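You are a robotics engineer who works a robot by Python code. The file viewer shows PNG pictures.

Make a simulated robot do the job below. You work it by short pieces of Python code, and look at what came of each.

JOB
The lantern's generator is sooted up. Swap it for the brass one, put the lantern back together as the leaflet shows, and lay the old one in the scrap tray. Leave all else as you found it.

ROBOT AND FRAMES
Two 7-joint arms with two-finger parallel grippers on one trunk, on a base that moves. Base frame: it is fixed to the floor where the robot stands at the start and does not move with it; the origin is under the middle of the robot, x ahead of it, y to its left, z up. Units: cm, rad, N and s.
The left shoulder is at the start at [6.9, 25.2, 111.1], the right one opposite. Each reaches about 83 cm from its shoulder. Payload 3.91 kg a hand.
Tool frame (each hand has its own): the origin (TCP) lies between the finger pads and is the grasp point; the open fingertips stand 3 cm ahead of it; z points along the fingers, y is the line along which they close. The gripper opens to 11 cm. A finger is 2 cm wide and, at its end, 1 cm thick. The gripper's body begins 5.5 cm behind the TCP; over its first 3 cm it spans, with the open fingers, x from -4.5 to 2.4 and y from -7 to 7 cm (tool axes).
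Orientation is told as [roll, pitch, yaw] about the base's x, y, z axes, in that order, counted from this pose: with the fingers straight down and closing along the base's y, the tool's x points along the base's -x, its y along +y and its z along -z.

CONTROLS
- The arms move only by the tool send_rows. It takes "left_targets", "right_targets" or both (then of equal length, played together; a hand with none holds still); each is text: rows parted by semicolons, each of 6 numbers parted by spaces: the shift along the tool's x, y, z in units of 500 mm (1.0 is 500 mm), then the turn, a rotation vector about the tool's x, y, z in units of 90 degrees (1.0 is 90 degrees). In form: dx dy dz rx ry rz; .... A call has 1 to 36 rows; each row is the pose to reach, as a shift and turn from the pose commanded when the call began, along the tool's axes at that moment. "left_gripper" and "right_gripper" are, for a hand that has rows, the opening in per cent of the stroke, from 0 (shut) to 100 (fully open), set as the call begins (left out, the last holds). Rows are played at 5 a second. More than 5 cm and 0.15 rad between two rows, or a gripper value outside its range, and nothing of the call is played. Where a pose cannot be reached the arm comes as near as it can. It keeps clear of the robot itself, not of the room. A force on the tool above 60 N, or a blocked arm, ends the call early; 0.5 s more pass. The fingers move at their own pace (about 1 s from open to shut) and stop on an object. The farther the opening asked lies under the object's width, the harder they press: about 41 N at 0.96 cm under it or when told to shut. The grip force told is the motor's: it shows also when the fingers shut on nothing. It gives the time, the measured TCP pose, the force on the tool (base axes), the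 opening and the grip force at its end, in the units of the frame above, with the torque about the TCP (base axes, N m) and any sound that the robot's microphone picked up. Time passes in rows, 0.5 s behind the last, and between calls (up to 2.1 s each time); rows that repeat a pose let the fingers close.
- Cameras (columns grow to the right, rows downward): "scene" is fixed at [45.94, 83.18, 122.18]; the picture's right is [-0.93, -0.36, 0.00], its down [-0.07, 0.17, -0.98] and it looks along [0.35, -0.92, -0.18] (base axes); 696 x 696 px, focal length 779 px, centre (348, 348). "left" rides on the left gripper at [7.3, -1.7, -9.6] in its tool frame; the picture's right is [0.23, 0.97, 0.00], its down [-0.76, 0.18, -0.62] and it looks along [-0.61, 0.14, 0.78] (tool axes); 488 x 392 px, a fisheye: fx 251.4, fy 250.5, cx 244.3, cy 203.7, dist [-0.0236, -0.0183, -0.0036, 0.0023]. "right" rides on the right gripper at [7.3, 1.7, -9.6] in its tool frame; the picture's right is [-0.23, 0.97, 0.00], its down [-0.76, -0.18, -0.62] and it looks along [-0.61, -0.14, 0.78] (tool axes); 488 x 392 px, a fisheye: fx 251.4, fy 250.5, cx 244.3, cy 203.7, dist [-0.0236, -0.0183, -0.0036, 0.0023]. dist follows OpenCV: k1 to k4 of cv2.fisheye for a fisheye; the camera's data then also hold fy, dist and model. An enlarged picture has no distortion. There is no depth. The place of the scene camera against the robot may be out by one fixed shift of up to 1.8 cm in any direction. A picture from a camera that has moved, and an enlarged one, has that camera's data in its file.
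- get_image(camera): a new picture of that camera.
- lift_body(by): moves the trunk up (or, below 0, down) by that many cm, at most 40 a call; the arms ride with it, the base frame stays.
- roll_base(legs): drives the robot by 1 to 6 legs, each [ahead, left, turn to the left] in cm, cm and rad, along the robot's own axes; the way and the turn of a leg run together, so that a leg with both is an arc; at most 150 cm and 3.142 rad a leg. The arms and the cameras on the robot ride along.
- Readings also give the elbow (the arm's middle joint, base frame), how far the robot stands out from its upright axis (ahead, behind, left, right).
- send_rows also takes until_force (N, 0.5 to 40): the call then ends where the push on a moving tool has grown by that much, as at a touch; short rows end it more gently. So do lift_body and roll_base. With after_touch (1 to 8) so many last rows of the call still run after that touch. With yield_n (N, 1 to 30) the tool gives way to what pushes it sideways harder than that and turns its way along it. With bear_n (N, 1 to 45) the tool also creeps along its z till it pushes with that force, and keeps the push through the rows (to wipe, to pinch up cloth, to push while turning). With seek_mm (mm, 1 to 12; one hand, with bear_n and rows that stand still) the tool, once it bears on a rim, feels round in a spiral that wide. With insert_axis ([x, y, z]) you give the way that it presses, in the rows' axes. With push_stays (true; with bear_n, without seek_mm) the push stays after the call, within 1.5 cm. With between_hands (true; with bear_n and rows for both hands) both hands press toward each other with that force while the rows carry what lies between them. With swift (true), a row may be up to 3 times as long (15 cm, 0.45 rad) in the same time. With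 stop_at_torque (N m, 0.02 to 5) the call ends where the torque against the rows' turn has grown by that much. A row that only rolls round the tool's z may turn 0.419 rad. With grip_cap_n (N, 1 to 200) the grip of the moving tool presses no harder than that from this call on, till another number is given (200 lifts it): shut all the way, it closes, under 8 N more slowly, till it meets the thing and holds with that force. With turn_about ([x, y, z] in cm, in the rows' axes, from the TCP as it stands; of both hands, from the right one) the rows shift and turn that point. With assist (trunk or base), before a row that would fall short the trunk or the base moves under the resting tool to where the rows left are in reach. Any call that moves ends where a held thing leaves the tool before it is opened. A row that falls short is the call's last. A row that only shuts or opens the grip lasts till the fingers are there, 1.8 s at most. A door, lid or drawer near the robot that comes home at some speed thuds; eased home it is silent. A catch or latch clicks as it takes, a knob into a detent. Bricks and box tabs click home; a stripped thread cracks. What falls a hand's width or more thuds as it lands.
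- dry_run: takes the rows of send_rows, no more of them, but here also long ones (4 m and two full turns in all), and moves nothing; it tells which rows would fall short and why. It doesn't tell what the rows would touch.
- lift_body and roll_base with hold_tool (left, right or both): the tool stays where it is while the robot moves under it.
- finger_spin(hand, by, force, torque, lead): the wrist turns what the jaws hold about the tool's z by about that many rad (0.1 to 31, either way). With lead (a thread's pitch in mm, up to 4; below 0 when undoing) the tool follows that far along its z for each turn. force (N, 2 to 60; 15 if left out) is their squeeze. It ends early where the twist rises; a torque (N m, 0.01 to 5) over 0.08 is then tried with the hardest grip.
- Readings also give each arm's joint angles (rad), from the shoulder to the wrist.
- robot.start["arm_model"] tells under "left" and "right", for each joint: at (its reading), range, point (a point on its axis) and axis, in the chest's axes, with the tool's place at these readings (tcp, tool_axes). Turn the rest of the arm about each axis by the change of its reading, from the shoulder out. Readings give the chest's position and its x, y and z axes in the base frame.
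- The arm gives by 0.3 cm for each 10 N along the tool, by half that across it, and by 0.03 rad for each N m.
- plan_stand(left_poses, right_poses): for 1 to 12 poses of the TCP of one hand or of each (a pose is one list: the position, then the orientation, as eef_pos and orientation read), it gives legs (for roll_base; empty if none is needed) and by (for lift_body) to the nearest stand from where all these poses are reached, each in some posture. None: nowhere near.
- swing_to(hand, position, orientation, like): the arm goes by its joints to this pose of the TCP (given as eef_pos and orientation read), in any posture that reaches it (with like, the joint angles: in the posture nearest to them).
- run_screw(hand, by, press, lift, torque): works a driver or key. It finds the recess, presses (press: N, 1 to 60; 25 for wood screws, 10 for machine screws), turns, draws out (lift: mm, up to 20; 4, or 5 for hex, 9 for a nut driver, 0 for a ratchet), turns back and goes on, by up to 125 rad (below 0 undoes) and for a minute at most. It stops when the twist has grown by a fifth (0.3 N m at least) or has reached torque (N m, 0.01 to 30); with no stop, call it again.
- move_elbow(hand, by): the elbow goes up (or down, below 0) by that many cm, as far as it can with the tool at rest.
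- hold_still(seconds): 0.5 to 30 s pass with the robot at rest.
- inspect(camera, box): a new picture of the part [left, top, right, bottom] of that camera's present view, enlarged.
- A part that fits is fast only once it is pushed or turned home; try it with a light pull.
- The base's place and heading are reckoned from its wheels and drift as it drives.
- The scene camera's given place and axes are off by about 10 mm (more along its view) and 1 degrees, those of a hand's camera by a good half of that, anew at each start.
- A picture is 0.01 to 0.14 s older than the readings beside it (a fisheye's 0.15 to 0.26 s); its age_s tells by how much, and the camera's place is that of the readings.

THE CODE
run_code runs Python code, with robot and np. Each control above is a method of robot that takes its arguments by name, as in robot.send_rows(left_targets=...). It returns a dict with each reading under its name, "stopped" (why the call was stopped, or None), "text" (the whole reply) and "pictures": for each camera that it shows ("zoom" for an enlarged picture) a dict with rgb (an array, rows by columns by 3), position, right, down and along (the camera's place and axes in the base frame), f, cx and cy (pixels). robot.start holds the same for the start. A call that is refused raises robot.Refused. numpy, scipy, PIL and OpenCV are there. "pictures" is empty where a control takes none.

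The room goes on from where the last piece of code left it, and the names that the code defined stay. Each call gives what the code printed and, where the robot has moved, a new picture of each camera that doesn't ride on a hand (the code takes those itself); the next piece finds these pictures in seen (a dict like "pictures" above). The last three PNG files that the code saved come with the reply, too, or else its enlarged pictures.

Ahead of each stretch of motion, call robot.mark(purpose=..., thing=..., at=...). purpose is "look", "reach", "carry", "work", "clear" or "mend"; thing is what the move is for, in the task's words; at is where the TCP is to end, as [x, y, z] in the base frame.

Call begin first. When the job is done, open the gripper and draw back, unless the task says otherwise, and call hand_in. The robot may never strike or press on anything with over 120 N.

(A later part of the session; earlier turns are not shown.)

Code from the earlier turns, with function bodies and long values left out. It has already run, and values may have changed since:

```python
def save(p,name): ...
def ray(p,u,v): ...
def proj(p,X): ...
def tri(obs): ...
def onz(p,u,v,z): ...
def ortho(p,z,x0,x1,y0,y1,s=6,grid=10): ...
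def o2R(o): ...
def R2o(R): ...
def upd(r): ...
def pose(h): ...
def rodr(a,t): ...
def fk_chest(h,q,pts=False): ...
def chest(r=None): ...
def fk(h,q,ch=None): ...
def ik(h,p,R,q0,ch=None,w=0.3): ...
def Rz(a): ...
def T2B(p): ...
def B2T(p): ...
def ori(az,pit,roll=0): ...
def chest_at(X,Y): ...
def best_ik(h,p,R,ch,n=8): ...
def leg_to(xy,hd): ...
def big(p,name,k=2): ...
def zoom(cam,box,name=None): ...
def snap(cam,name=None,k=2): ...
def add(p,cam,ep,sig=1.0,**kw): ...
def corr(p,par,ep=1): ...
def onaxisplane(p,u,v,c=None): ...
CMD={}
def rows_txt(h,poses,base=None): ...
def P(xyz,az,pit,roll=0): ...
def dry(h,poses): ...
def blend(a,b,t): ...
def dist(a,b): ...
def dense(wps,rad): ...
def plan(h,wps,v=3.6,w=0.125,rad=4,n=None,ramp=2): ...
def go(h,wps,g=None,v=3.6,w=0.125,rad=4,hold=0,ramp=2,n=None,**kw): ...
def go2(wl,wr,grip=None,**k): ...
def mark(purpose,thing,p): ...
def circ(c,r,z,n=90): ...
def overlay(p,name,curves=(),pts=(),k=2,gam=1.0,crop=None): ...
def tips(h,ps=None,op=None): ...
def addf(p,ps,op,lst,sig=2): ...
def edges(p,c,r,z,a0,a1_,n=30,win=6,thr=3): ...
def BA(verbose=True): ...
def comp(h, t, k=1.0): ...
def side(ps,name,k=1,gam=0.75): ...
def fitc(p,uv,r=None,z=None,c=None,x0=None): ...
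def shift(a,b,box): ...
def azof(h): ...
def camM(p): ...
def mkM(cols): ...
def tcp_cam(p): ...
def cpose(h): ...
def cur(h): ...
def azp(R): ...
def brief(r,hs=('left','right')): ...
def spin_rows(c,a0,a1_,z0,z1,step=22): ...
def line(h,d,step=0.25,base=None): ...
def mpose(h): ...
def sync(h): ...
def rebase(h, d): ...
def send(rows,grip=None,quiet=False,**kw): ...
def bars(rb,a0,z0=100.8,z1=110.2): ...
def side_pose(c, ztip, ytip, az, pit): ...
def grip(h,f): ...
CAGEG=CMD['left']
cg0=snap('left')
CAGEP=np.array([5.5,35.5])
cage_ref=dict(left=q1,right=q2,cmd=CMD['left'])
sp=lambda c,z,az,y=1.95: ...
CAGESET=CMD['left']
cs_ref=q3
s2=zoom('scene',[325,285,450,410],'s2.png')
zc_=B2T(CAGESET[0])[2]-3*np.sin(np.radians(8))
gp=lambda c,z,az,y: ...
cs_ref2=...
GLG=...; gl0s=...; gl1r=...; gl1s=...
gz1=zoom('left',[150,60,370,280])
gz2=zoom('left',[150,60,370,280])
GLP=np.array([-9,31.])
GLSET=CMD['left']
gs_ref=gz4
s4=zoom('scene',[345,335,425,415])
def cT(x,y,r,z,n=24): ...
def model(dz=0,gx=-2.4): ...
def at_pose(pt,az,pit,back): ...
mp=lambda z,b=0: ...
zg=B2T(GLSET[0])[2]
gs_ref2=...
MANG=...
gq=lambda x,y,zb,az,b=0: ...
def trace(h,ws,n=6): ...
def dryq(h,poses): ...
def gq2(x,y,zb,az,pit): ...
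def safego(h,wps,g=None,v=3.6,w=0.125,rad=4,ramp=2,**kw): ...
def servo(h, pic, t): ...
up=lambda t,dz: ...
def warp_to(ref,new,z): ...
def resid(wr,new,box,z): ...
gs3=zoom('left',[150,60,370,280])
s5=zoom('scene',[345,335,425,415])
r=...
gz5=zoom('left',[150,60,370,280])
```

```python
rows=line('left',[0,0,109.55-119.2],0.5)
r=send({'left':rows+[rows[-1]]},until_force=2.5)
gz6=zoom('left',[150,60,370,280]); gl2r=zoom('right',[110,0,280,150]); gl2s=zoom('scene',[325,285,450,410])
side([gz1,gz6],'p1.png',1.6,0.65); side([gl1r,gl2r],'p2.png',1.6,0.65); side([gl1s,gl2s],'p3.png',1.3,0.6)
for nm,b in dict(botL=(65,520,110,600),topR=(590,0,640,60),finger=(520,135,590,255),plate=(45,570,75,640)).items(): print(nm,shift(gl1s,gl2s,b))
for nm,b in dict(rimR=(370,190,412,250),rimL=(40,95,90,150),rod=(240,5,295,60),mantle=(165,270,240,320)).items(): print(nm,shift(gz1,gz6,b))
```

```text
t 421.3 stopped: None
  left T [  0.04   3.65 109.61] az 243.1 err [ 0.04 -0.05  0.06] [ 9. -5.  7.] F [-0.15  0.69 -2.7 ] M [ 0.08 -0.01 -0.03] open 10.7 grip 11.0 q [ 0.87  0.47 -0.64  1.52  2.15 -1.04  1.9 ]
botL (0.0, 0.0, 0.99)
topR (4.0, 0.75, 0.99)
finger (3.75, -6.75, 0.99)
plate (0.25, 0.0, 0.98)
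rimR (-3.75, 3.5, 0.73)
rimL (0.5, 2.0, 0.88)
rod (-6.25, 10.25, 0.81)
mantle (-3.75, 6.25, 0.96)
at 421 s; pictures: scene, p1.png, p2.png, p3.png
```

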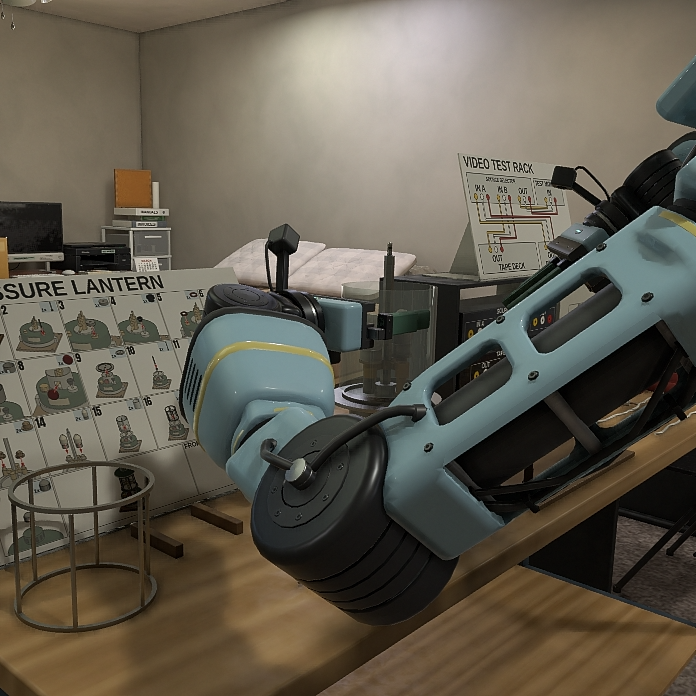

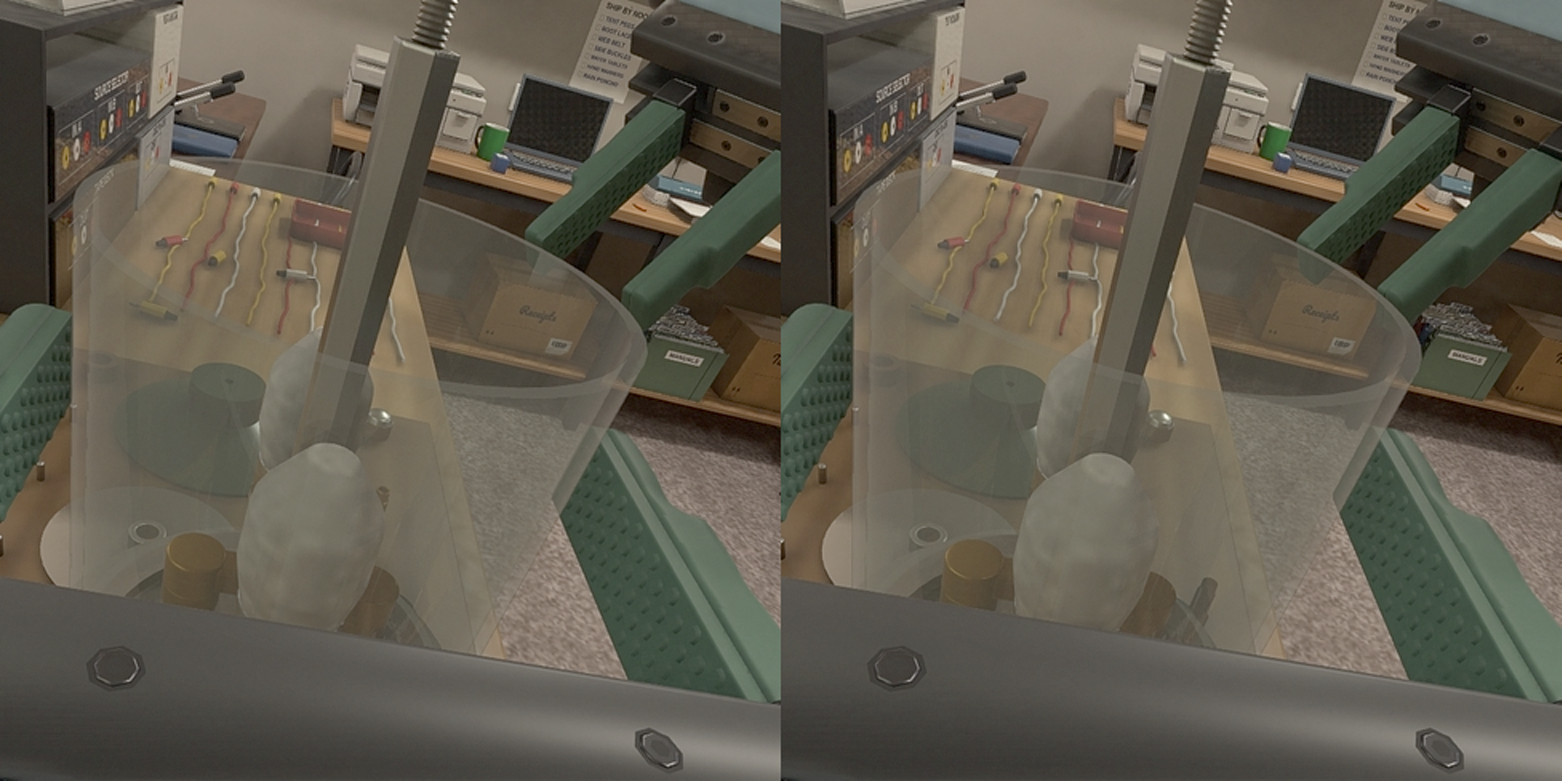

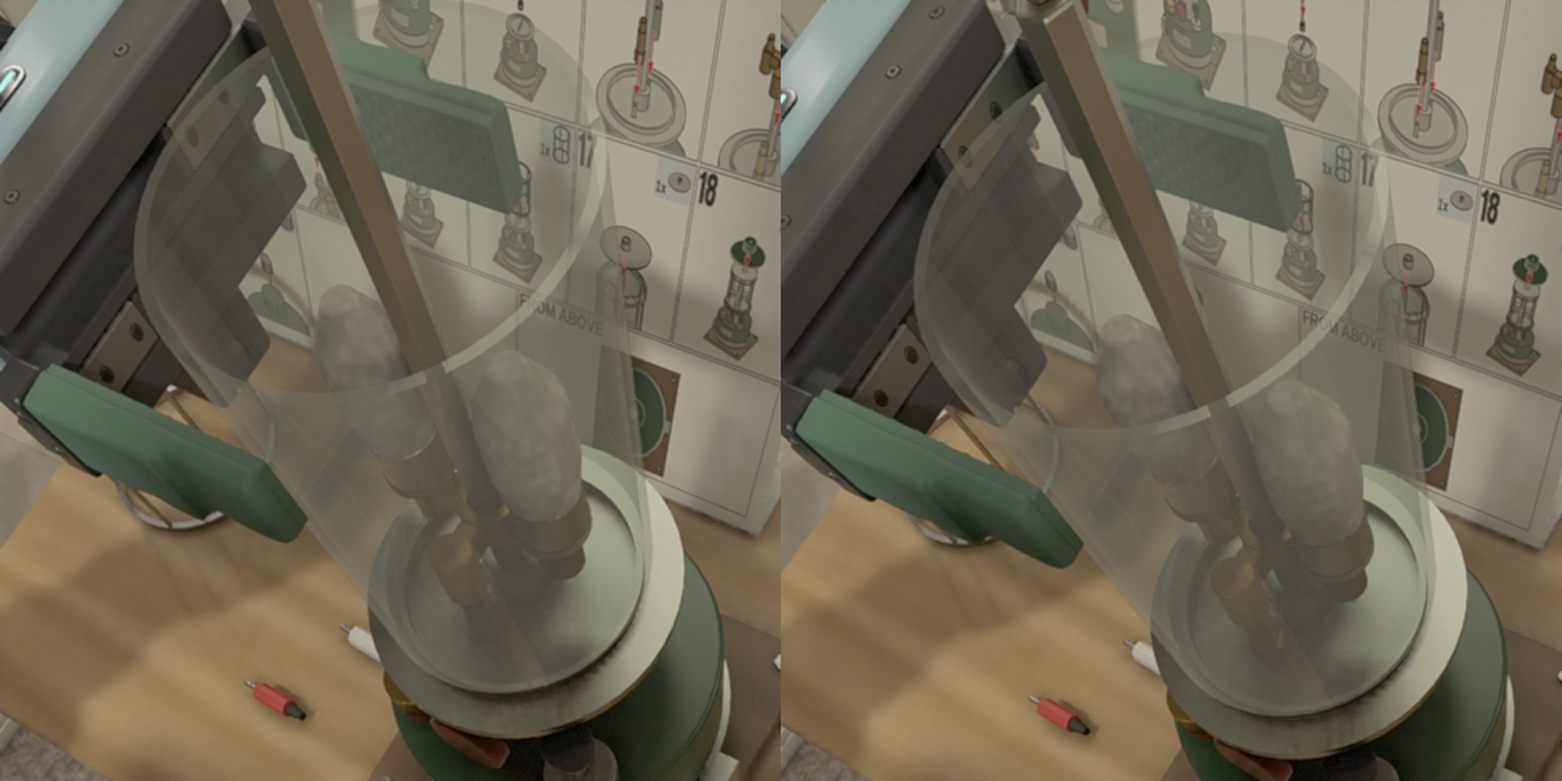

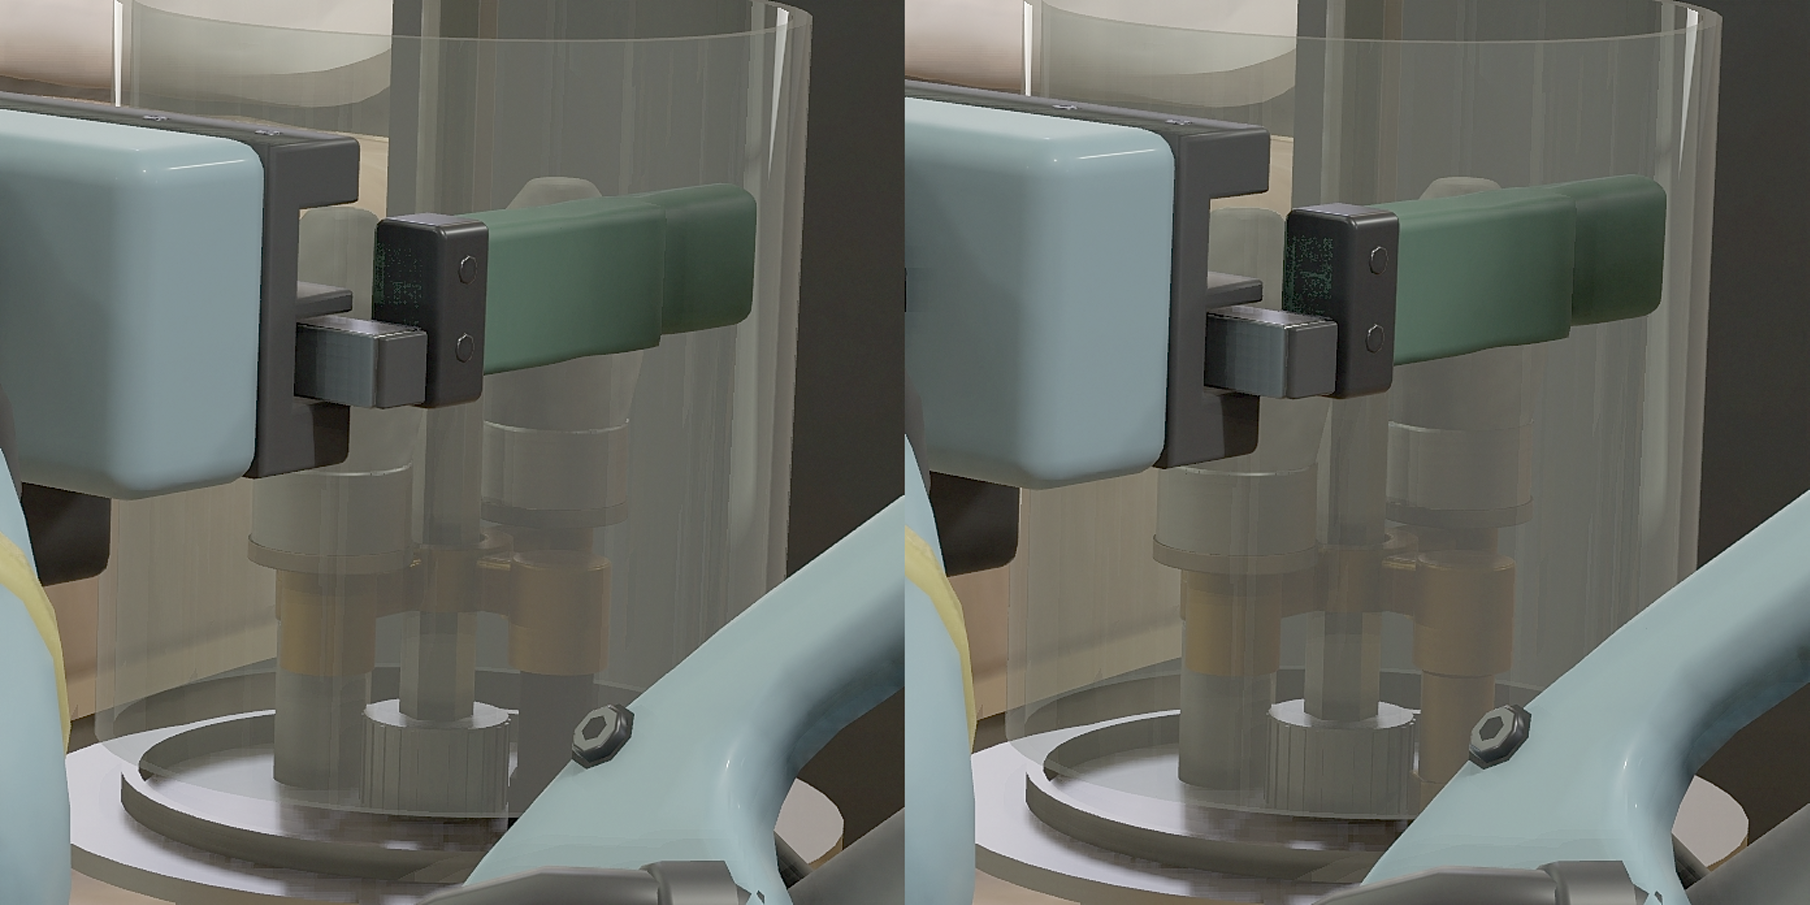

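```python
r=send({'left':line('left',[0,0,-1.5],0.15)},until_force=2.5)
gl3s=zoom('scene',[325,285,450,410]); side([gl0s,gl3s],'p3.png',1.3,0.6)
print(shift(gl0s,gl3s,(590,40,640,110)),shift(gl0s,gl3s,(520,195,590,315)),B2T(pose('left')[0]))
```

```text
t 423.8 stopped: stopped in row 10 (left hand): the force on the tool changed by as much as was asked; the commanded pose now lies on the row's line, as far along as the tool got
  left T [  0.18   3.58 108.51] az 225.9 err [ 0.18 -0.12  0.05] [ 5. -5.  7.] F [0.45 0.8  0.1 ] M [-0.07  0.01  0.  ] open 10.7 grip 11.2 q [ 0.85  0.46 -0.63  1.5   2.15 -1.05  1.87]
  > stopped in row 10 (left hand): the force on the tool changed by as much as was asked; the commanded pose now lies on the row's line, as far along as the tool got
(-1.75, -0.5, 0.99) (-2.75, -8.75, 0.99) [  0.16   3.74 108.38]
at 424 s; pictures: scene, p3.png
```

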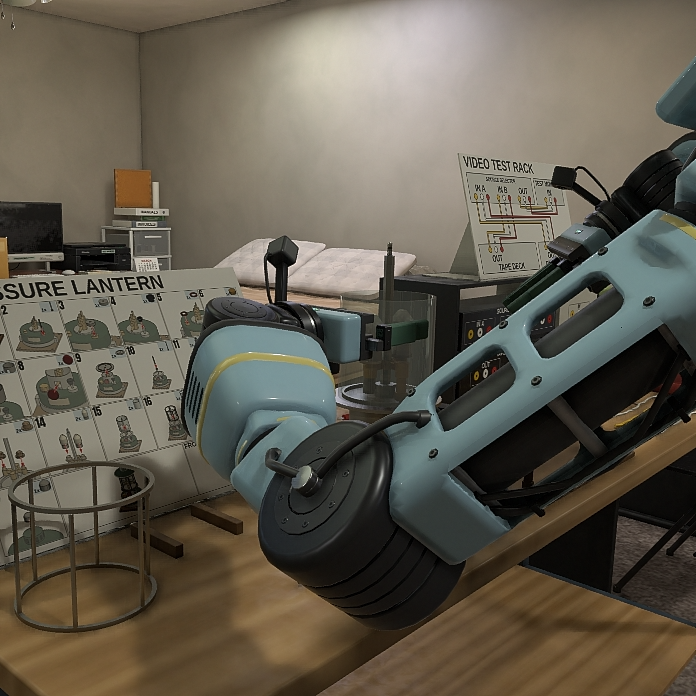

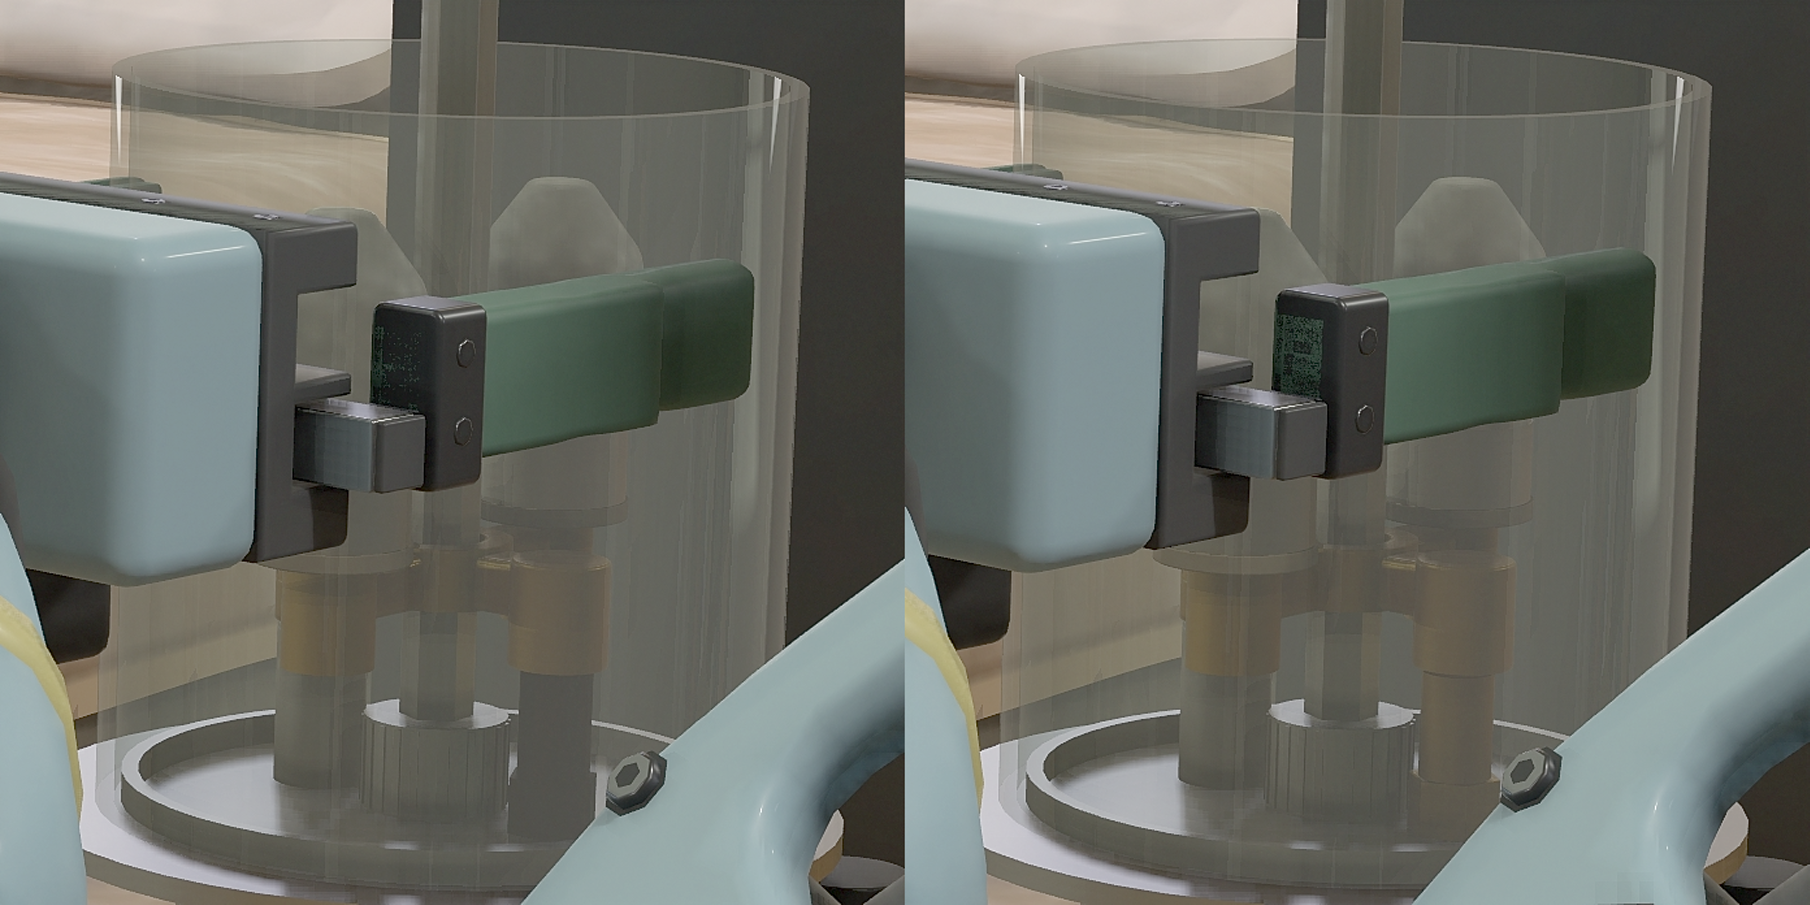

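```python
zl=B2T(CMD['left'][0])[2]
mark('clear',"the lantern's globe",gp([0,0],zl,-90,8))
r=send({'left':[CMD['left']]*2+[gp([0,0],zl,-90,1.0),gp([0,0],zl,-90,1.8)]},{'left':11},quiet=True)
mark('reach',"the lantern's cage",CAGESET)
r=safego('left',[gp([0,0],zl,-90,8),gp([0,0],108.4,-80,15),sp(CAGEP,106,-48,9),sp(CAGEP,zc_+0.5,-40,8),sp(CAGEP,zc_,-40,3.3)],rad=[2,5,5,2],ramp=2)
r=upd(robot.hold_still(seconds=0.5))
ca=snap('left'); side([cs_ref2,ca],'p1.png',1.6,0.65)
s6=zoom('scene',[325,285,450,410]); side([s2,s6],'p2.png',1.1,0.6)
print(shift(s2,s6,(580,40,640,110)),shift(s2,s6,(70,30,130,100)))
for nm,b in dict(L=(150,80,200,130),R=(320,120,365,175),bg=(150,10,300,60)).items(): print(nm,shift(cs_ref2,ca,b))
```

```text
t 429.1 stopped: None
  left T [ 0.73 39.65 94.53] az 318.5 err [0.03 0.12 0.46] [8. 3. 1.] F [ 0.69 -0.71  1.  ] M [ 0.02 -0.02 -0.03] open 11.02 grip 0.0 q [ 0.24  0.82 -0.08  1.4   2.29 -0.77  1.57]
(0.0, -0.5, 0.99) (0.5, -0.25, 0.99)
L (0.5, 2.5, 0.9)
R (-2.75, 1.25, 0.76)
bg (-0.25, 1.75, 0.93)
at 430 s; pictures: scene, p1.png, p2.png
```

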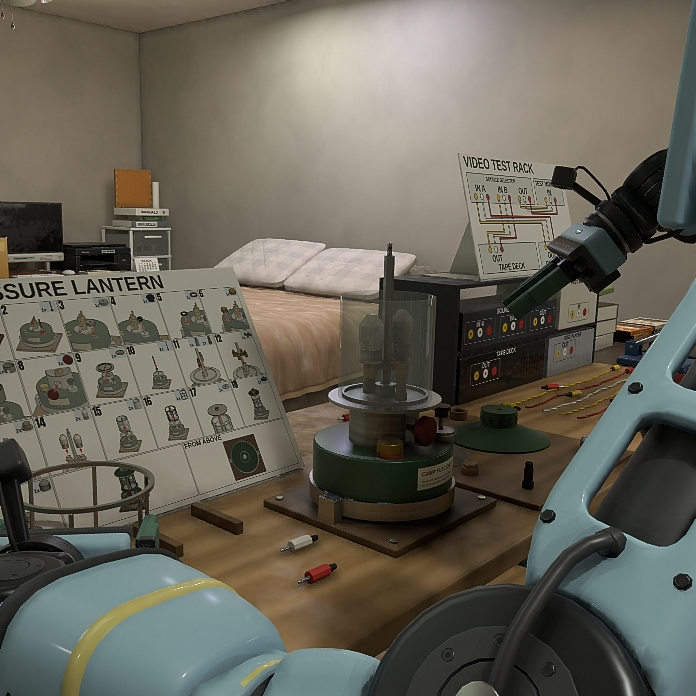

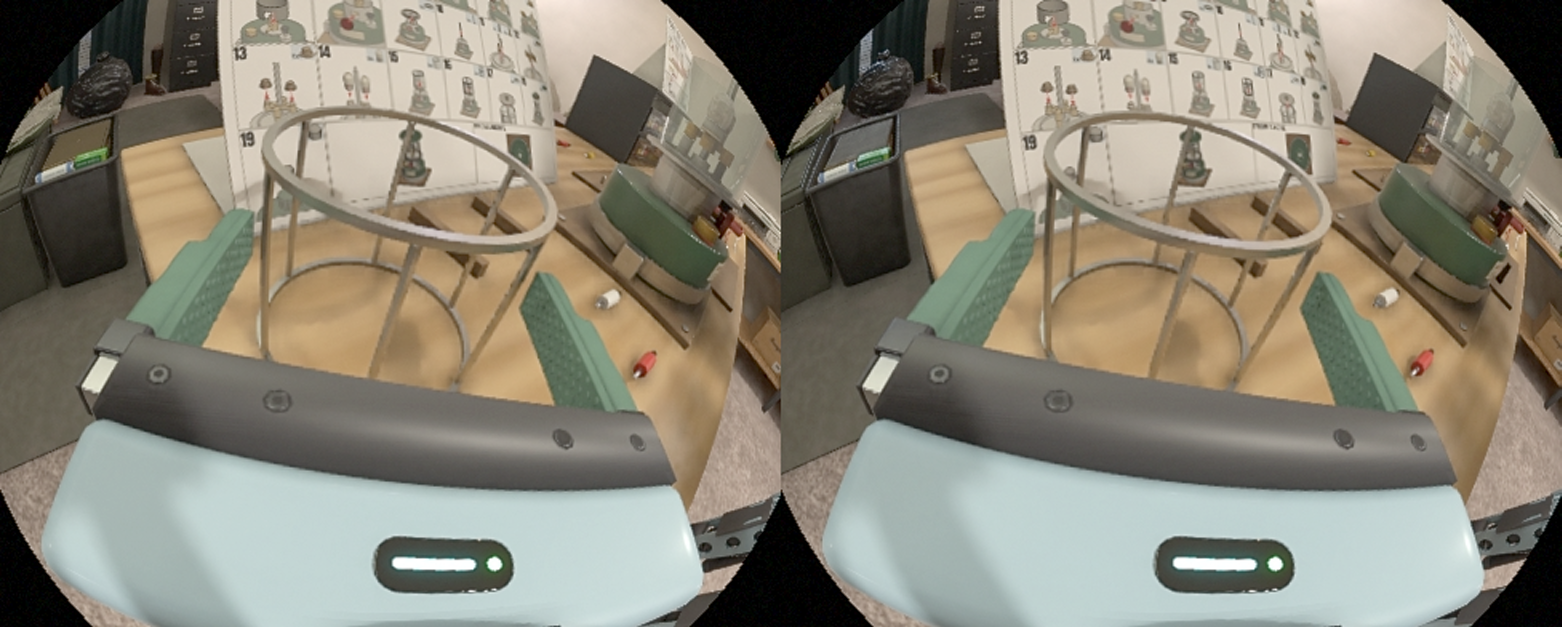

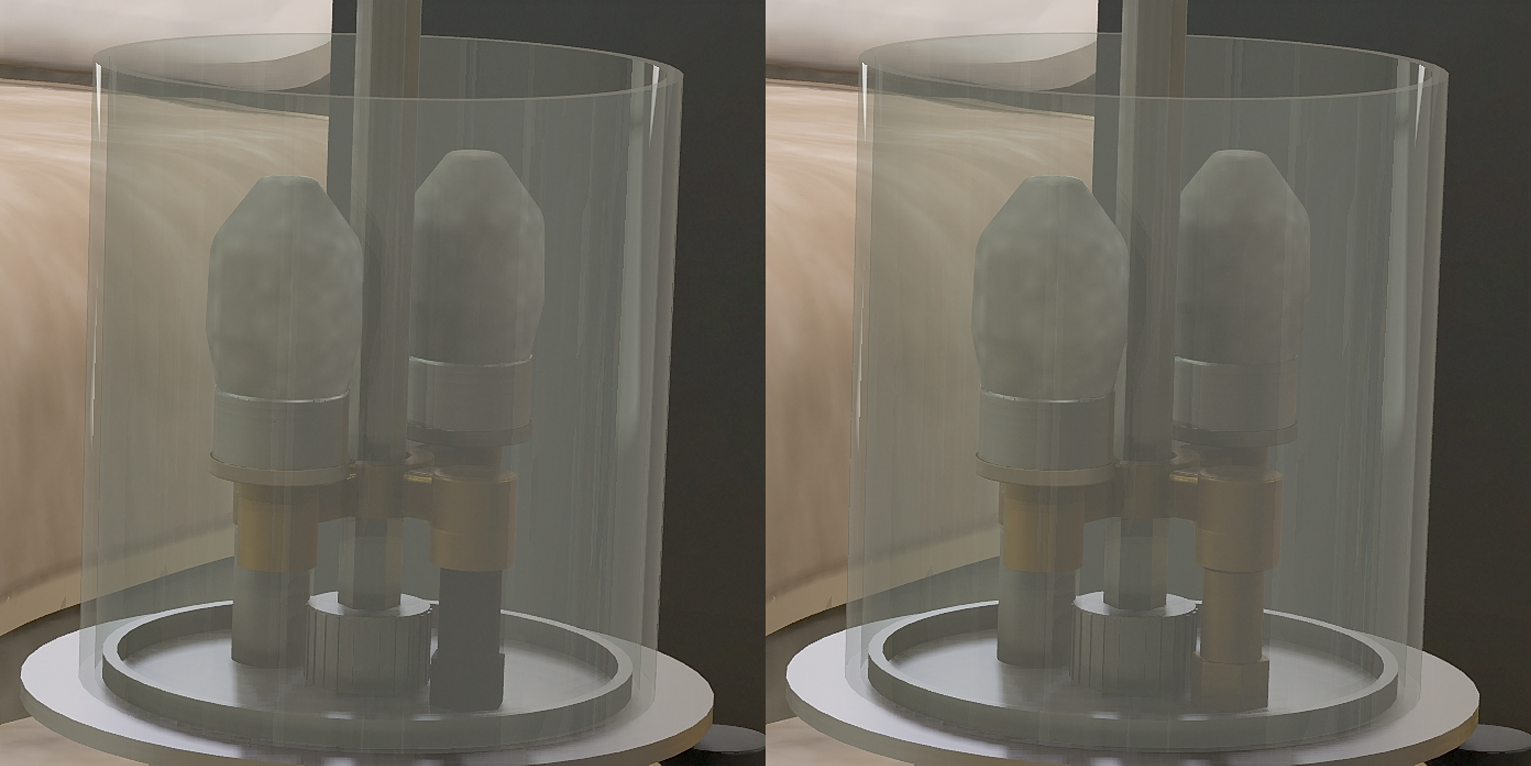

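```python
print(B2T(pose('left')[0]),B2T(CAGESET[0]))
rebase('left',[0,0,0.33])
r=send({'left':plan('left',[CAGESET],v=0.45,ramp=1)},until_force=2)
if r['stopped'] is None:
    r=grip('left',10)
    cb=snap('left'); side([cs_ref,cb],'p1.png',2,0.65)
    for nm,b in dict(L=(150,85,200,135),R=(320,125,365,180),front=(230,155,300,185),bar=(225,185,265,240),bg=(150,10,300,60)).items(): print(nm,shift(cs_ref,cb,b))
```

```text
[ 0.72 39.77 94.45] [ 1.73 38.66 94.07]
t 430.9 stopped: None
  left T [ 1.86 38.88 94.04] az 318.0 err [ 0.13  0.21 -0.03] [9. 2. 1.] F [-1.   -0.47 -0.4 ] M [ 0.01 -0.01  0.  ] open 11.02 grip 0.1 q [ 0.29  0.8  -0.11  1.37  2.27 -0.76  1.57]
t 431.4 stopped: None
  left T [ 1.86 38.88 94.03] az 318.0 err [ 0.13  0.21 -0.04] [9. 2. 1.] F [-0.2  -0.02 -0.54] M [ 0.03  0.01 -0.01] open 10.62 grip 8.7 q [ 0.29  0.8  -0.11  1.37  2.27 -0.76  1.57]
L (0.25, -0.25, 0.96)
R (0.25, -1.25, 0.95)
front (0.25, 0.0, 0.94)
bar (-0.25, -1.0, 0.97)
bg (0.5, -1.0, 0.97)
at 431 s; pictures: scene, p1.png
```

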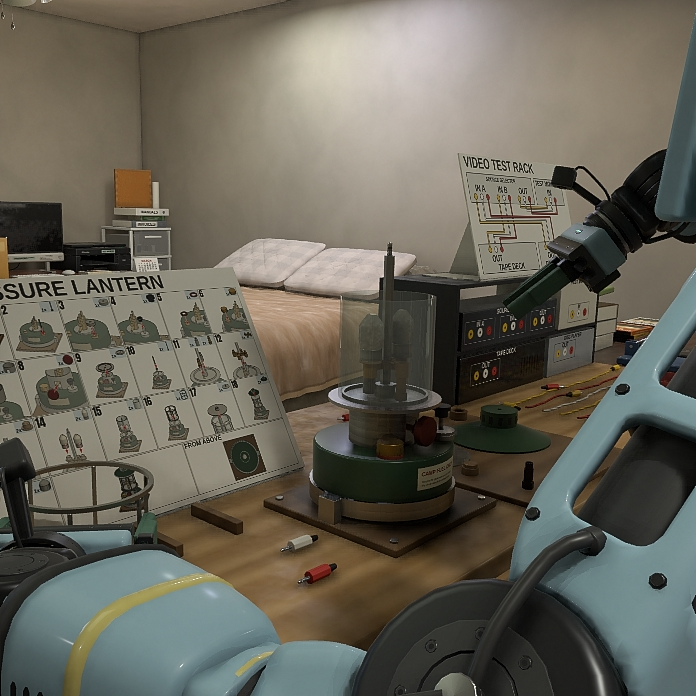

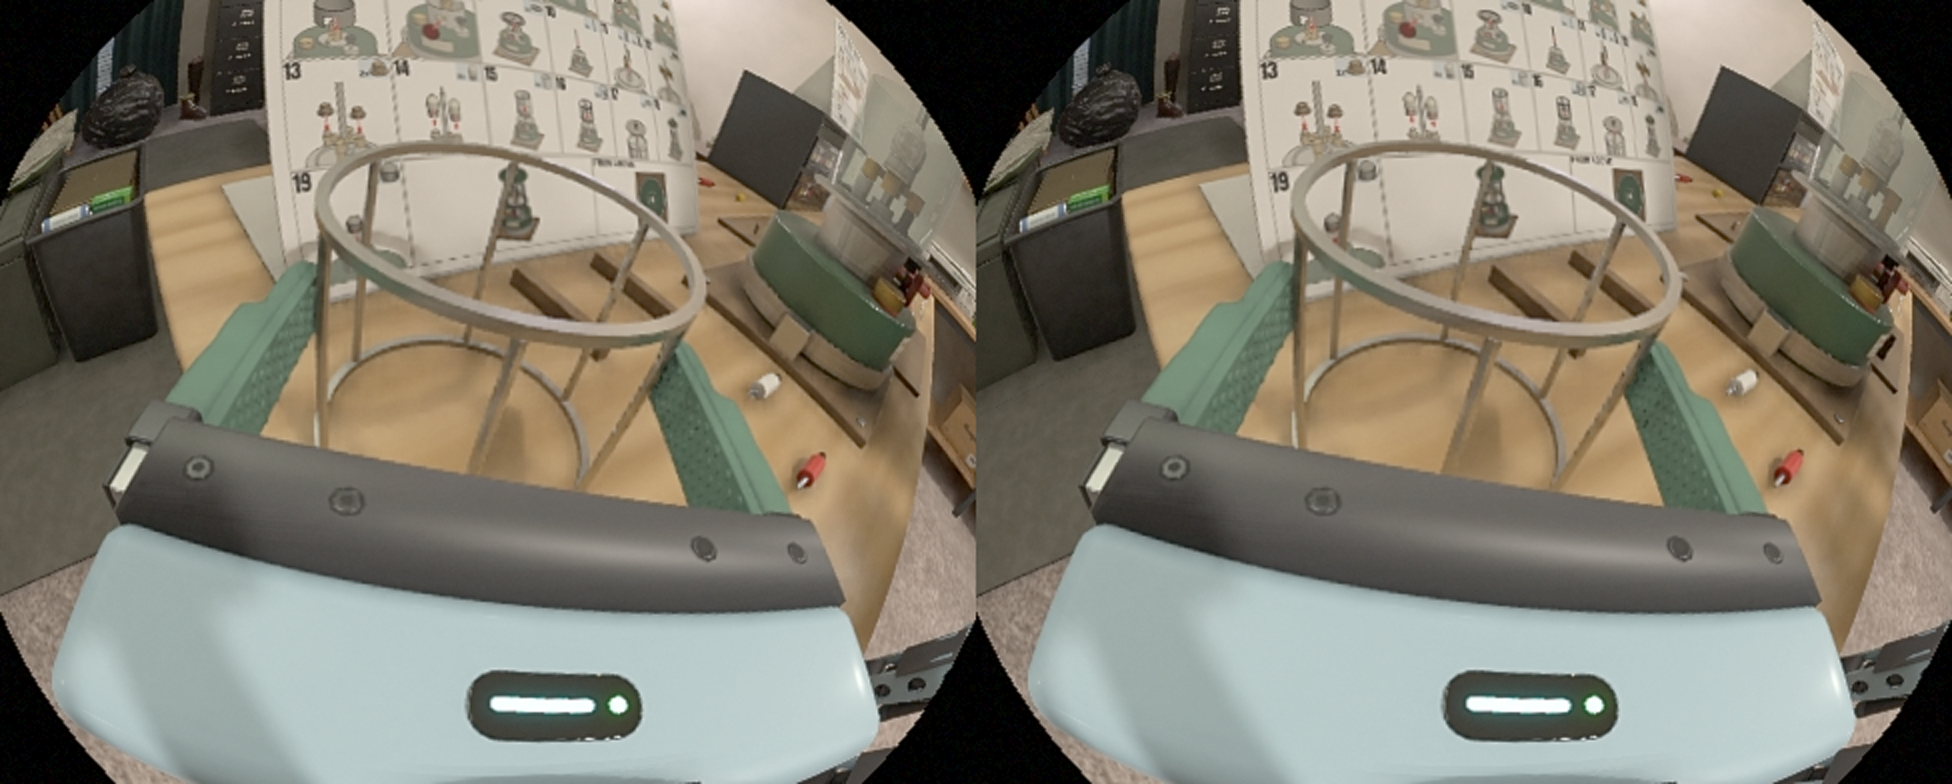

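```python
mark('carry',"the lantern's cage",CAGEG)
r=safego('left',[sp(CAGEP,108,-40),sp([1.5,20],126.5,-72),sp([0,0],128.8,-90),up(cage_ref['cmd'],0.1)],rad=[6,9,2],ramp=3,v=3.2)
r=upd(robot.hold_still(seconds=0.5))
cc1=snap('left'); cc2=zoom('right',[110,0,280,150]); cc3=zoom('scene',[325,230,450,355])
side([cage_ref['left'],cc1],'p1.png',2,0.65); side([warp_to(cage_ref['right'],cc2,112),cc2],'p2.png',1.8,0.65); side([cc3],'p3.png',1.3,0.6)
```

```text
t 436.7 stopped: None
  left T [  0.06   5.04 119.54] az 268.9 err [ 0.06  0.12 -0.28] [ 7. -4.  7.] F [ 0.03  1.08 -1.  ] M [ 0.05  0.02 -0.01] open 10.62 grip 9.0 q [ 1.12  0.58 -0.7   1.64  2.1  -1.04  2.22]
at 437 s; pictures: scene, p1.png, p2.png, p3.png
```

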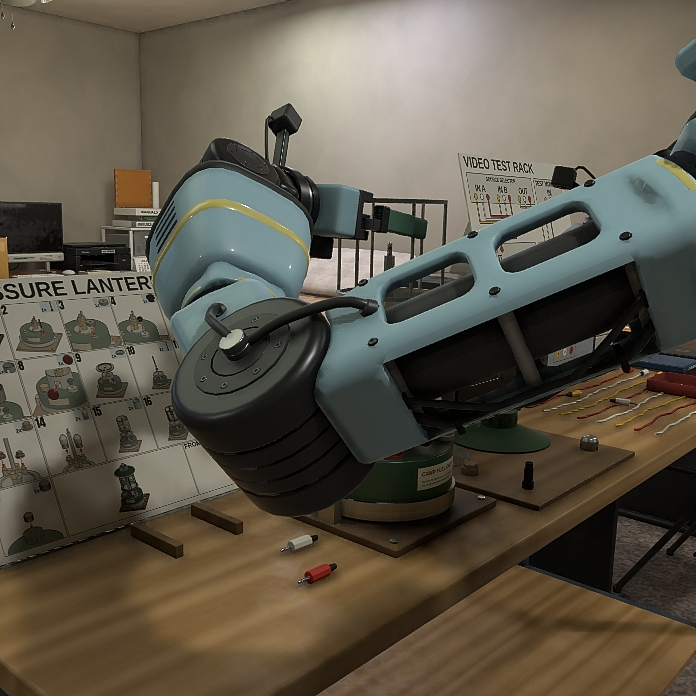

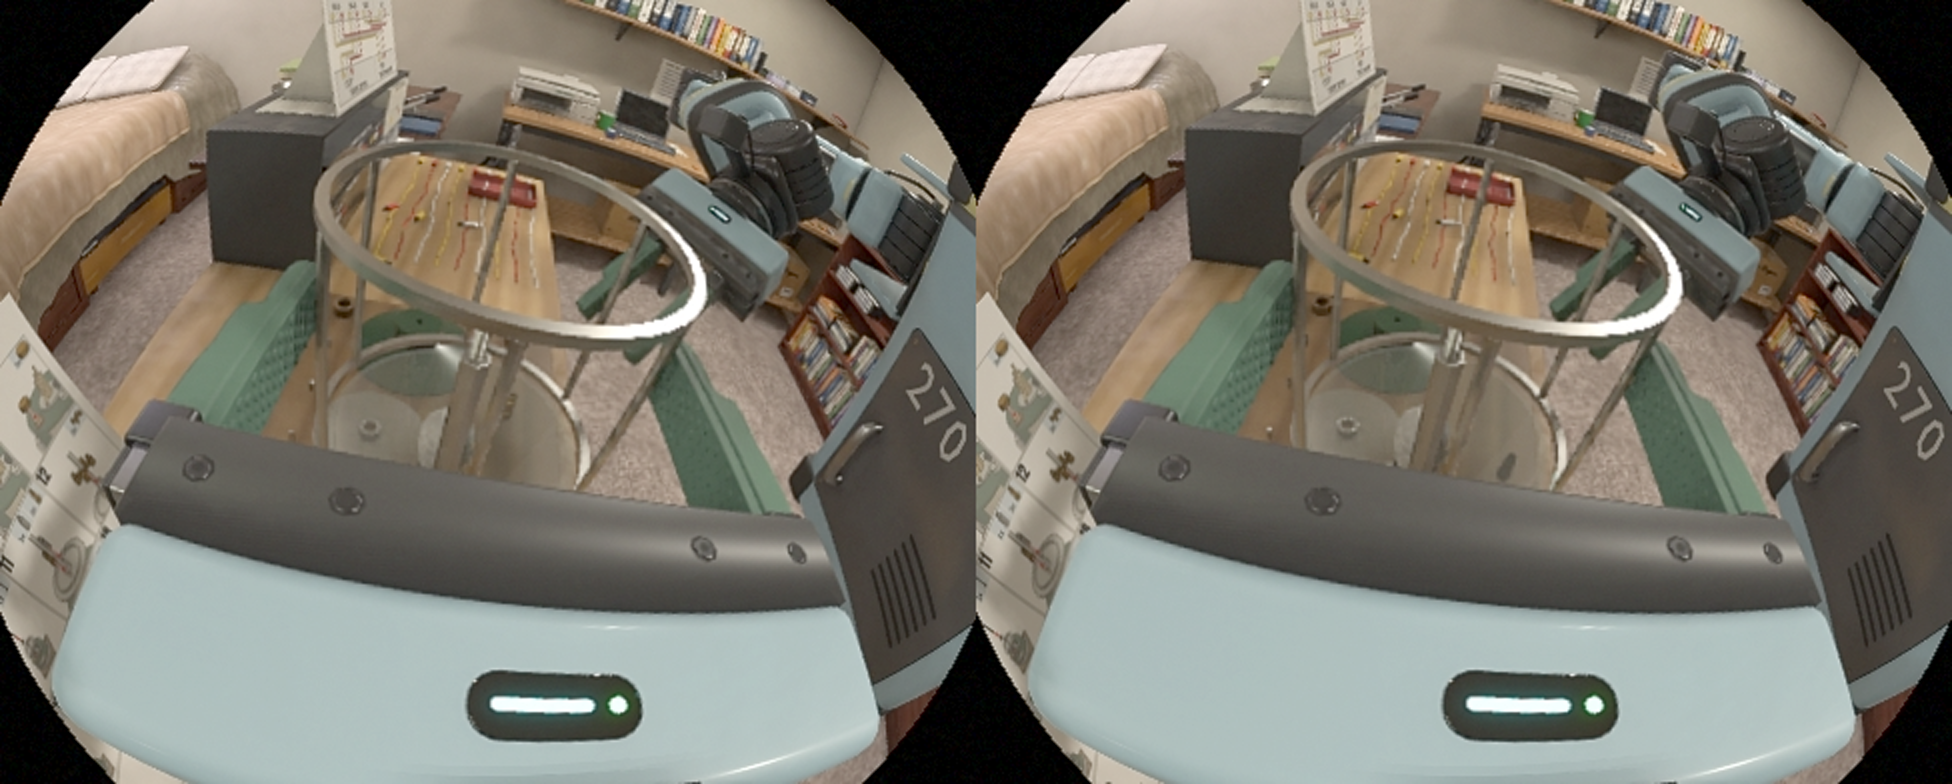

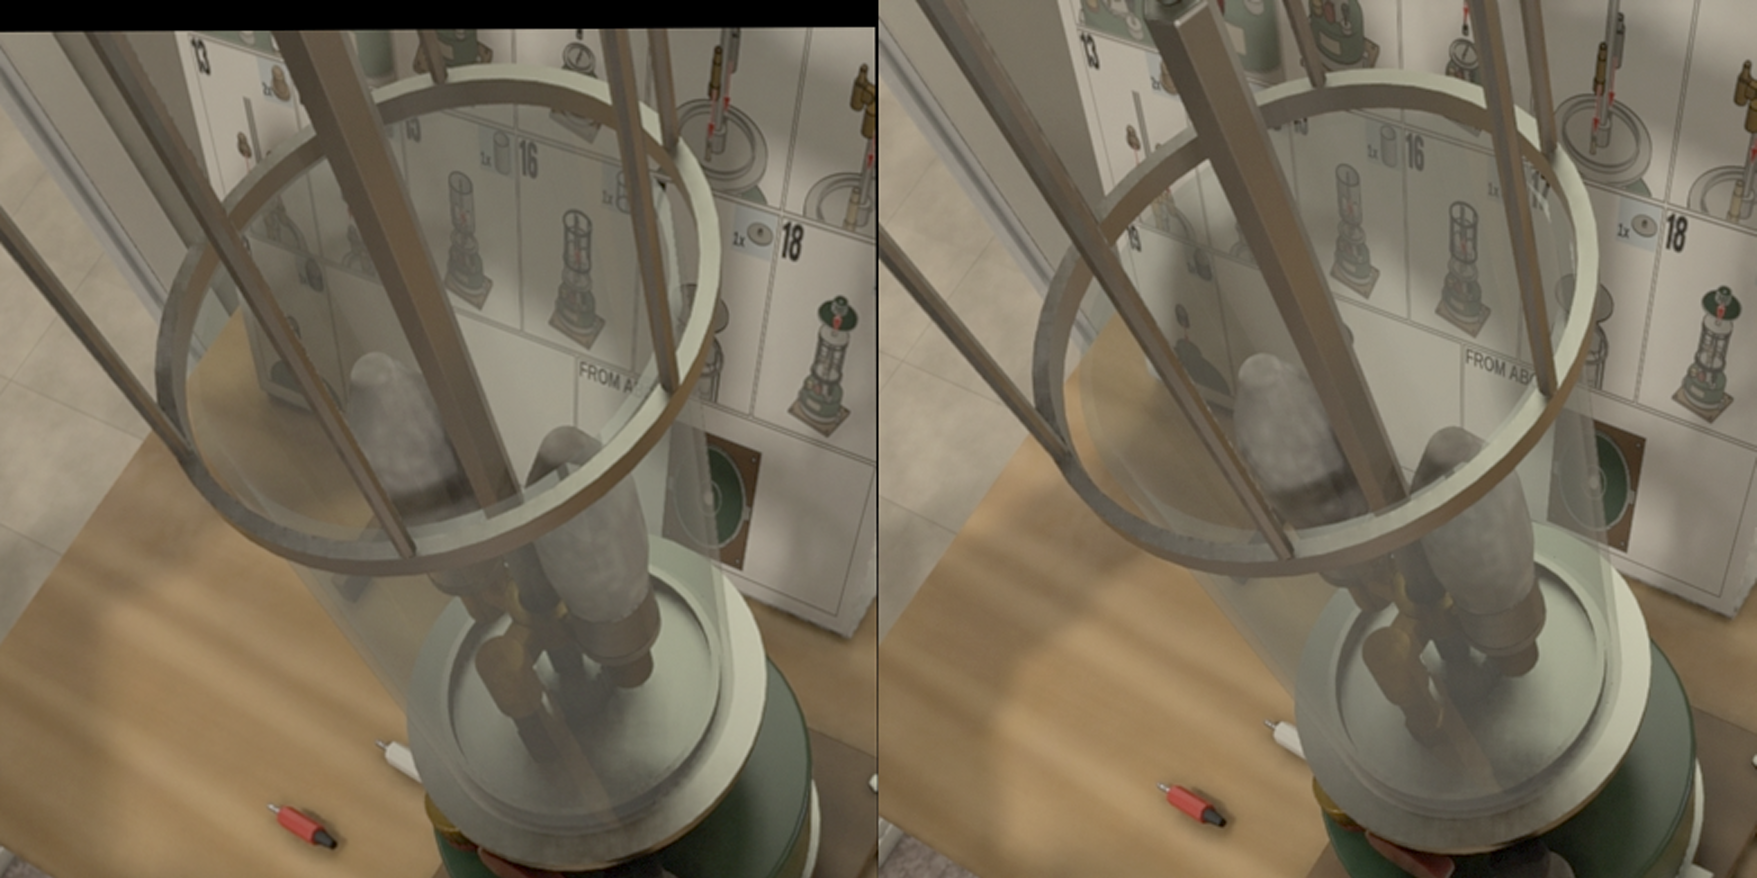

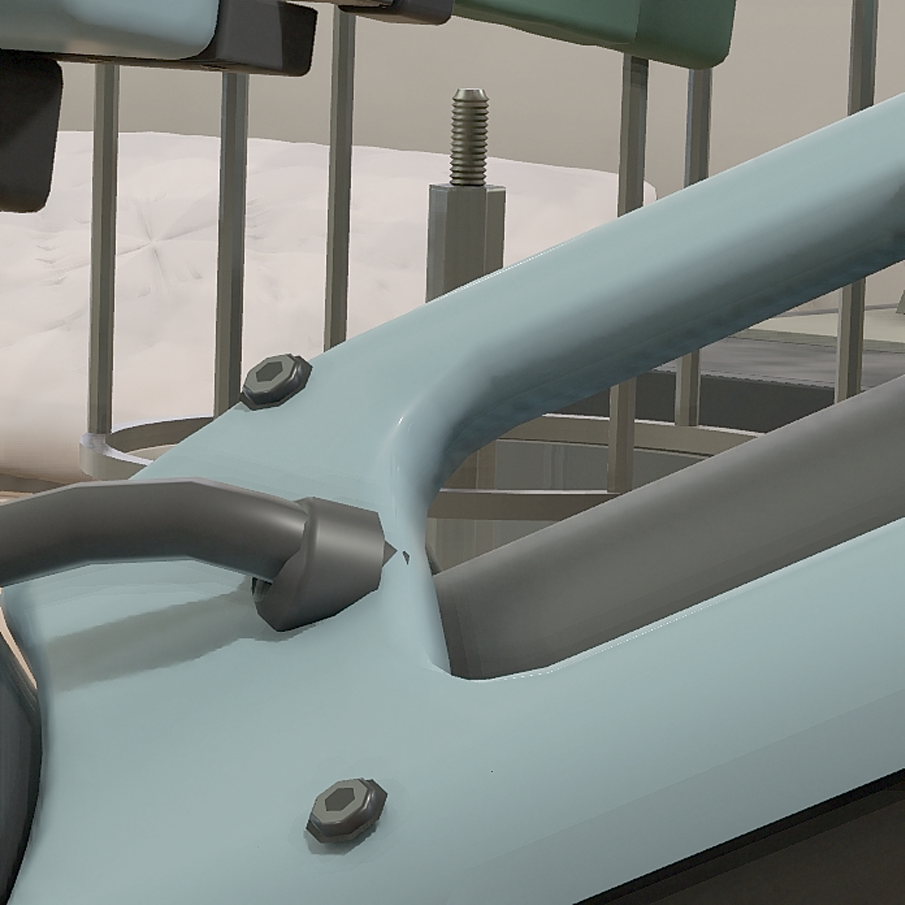

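```python
mark('carry','cage (frame) of the lantern',CAGEG)
rows=line('left',[0,0,-12.5],0.5)
r=send({'left':rows},until_force=2.5)
print(B2T(CMD['left'][0]))
ce=snap('left'); side([ce,cg0] if np.asarray(cg0['rgb']).shape==np.asarray(ce['rgb']).shape else [ce],'a.png',2)
zoom('scene',[290,220,480,410],'b.png')
```

```text
t 442.7 stopped: stopped in row 25 (left hand): the force on the tool changed by as much as was asked; the commanded pose now lies on the row's line, as far along as the tool got
  left T [  0.02   4.8  107.72] az 268.7 err [ 0.02 -0.12 -0.04] [ 6. -4.  5.] F [ 0.26 -0.12  0.8 ] M [-0.04 -0.01  0.02] open 10.62 grip 9.0 q [ 0.91  0.53 -0.7   1.53  2.09 -1.06  1.95]
  > stopped in row 25 (left hand): the force on the tool changed by as much as was asked; the commanded pose now lies on the row's line, as far along as the tool got
[ -0.     4.92 107.76]
at 443 s; pictures: scene, a.png, b.png
```

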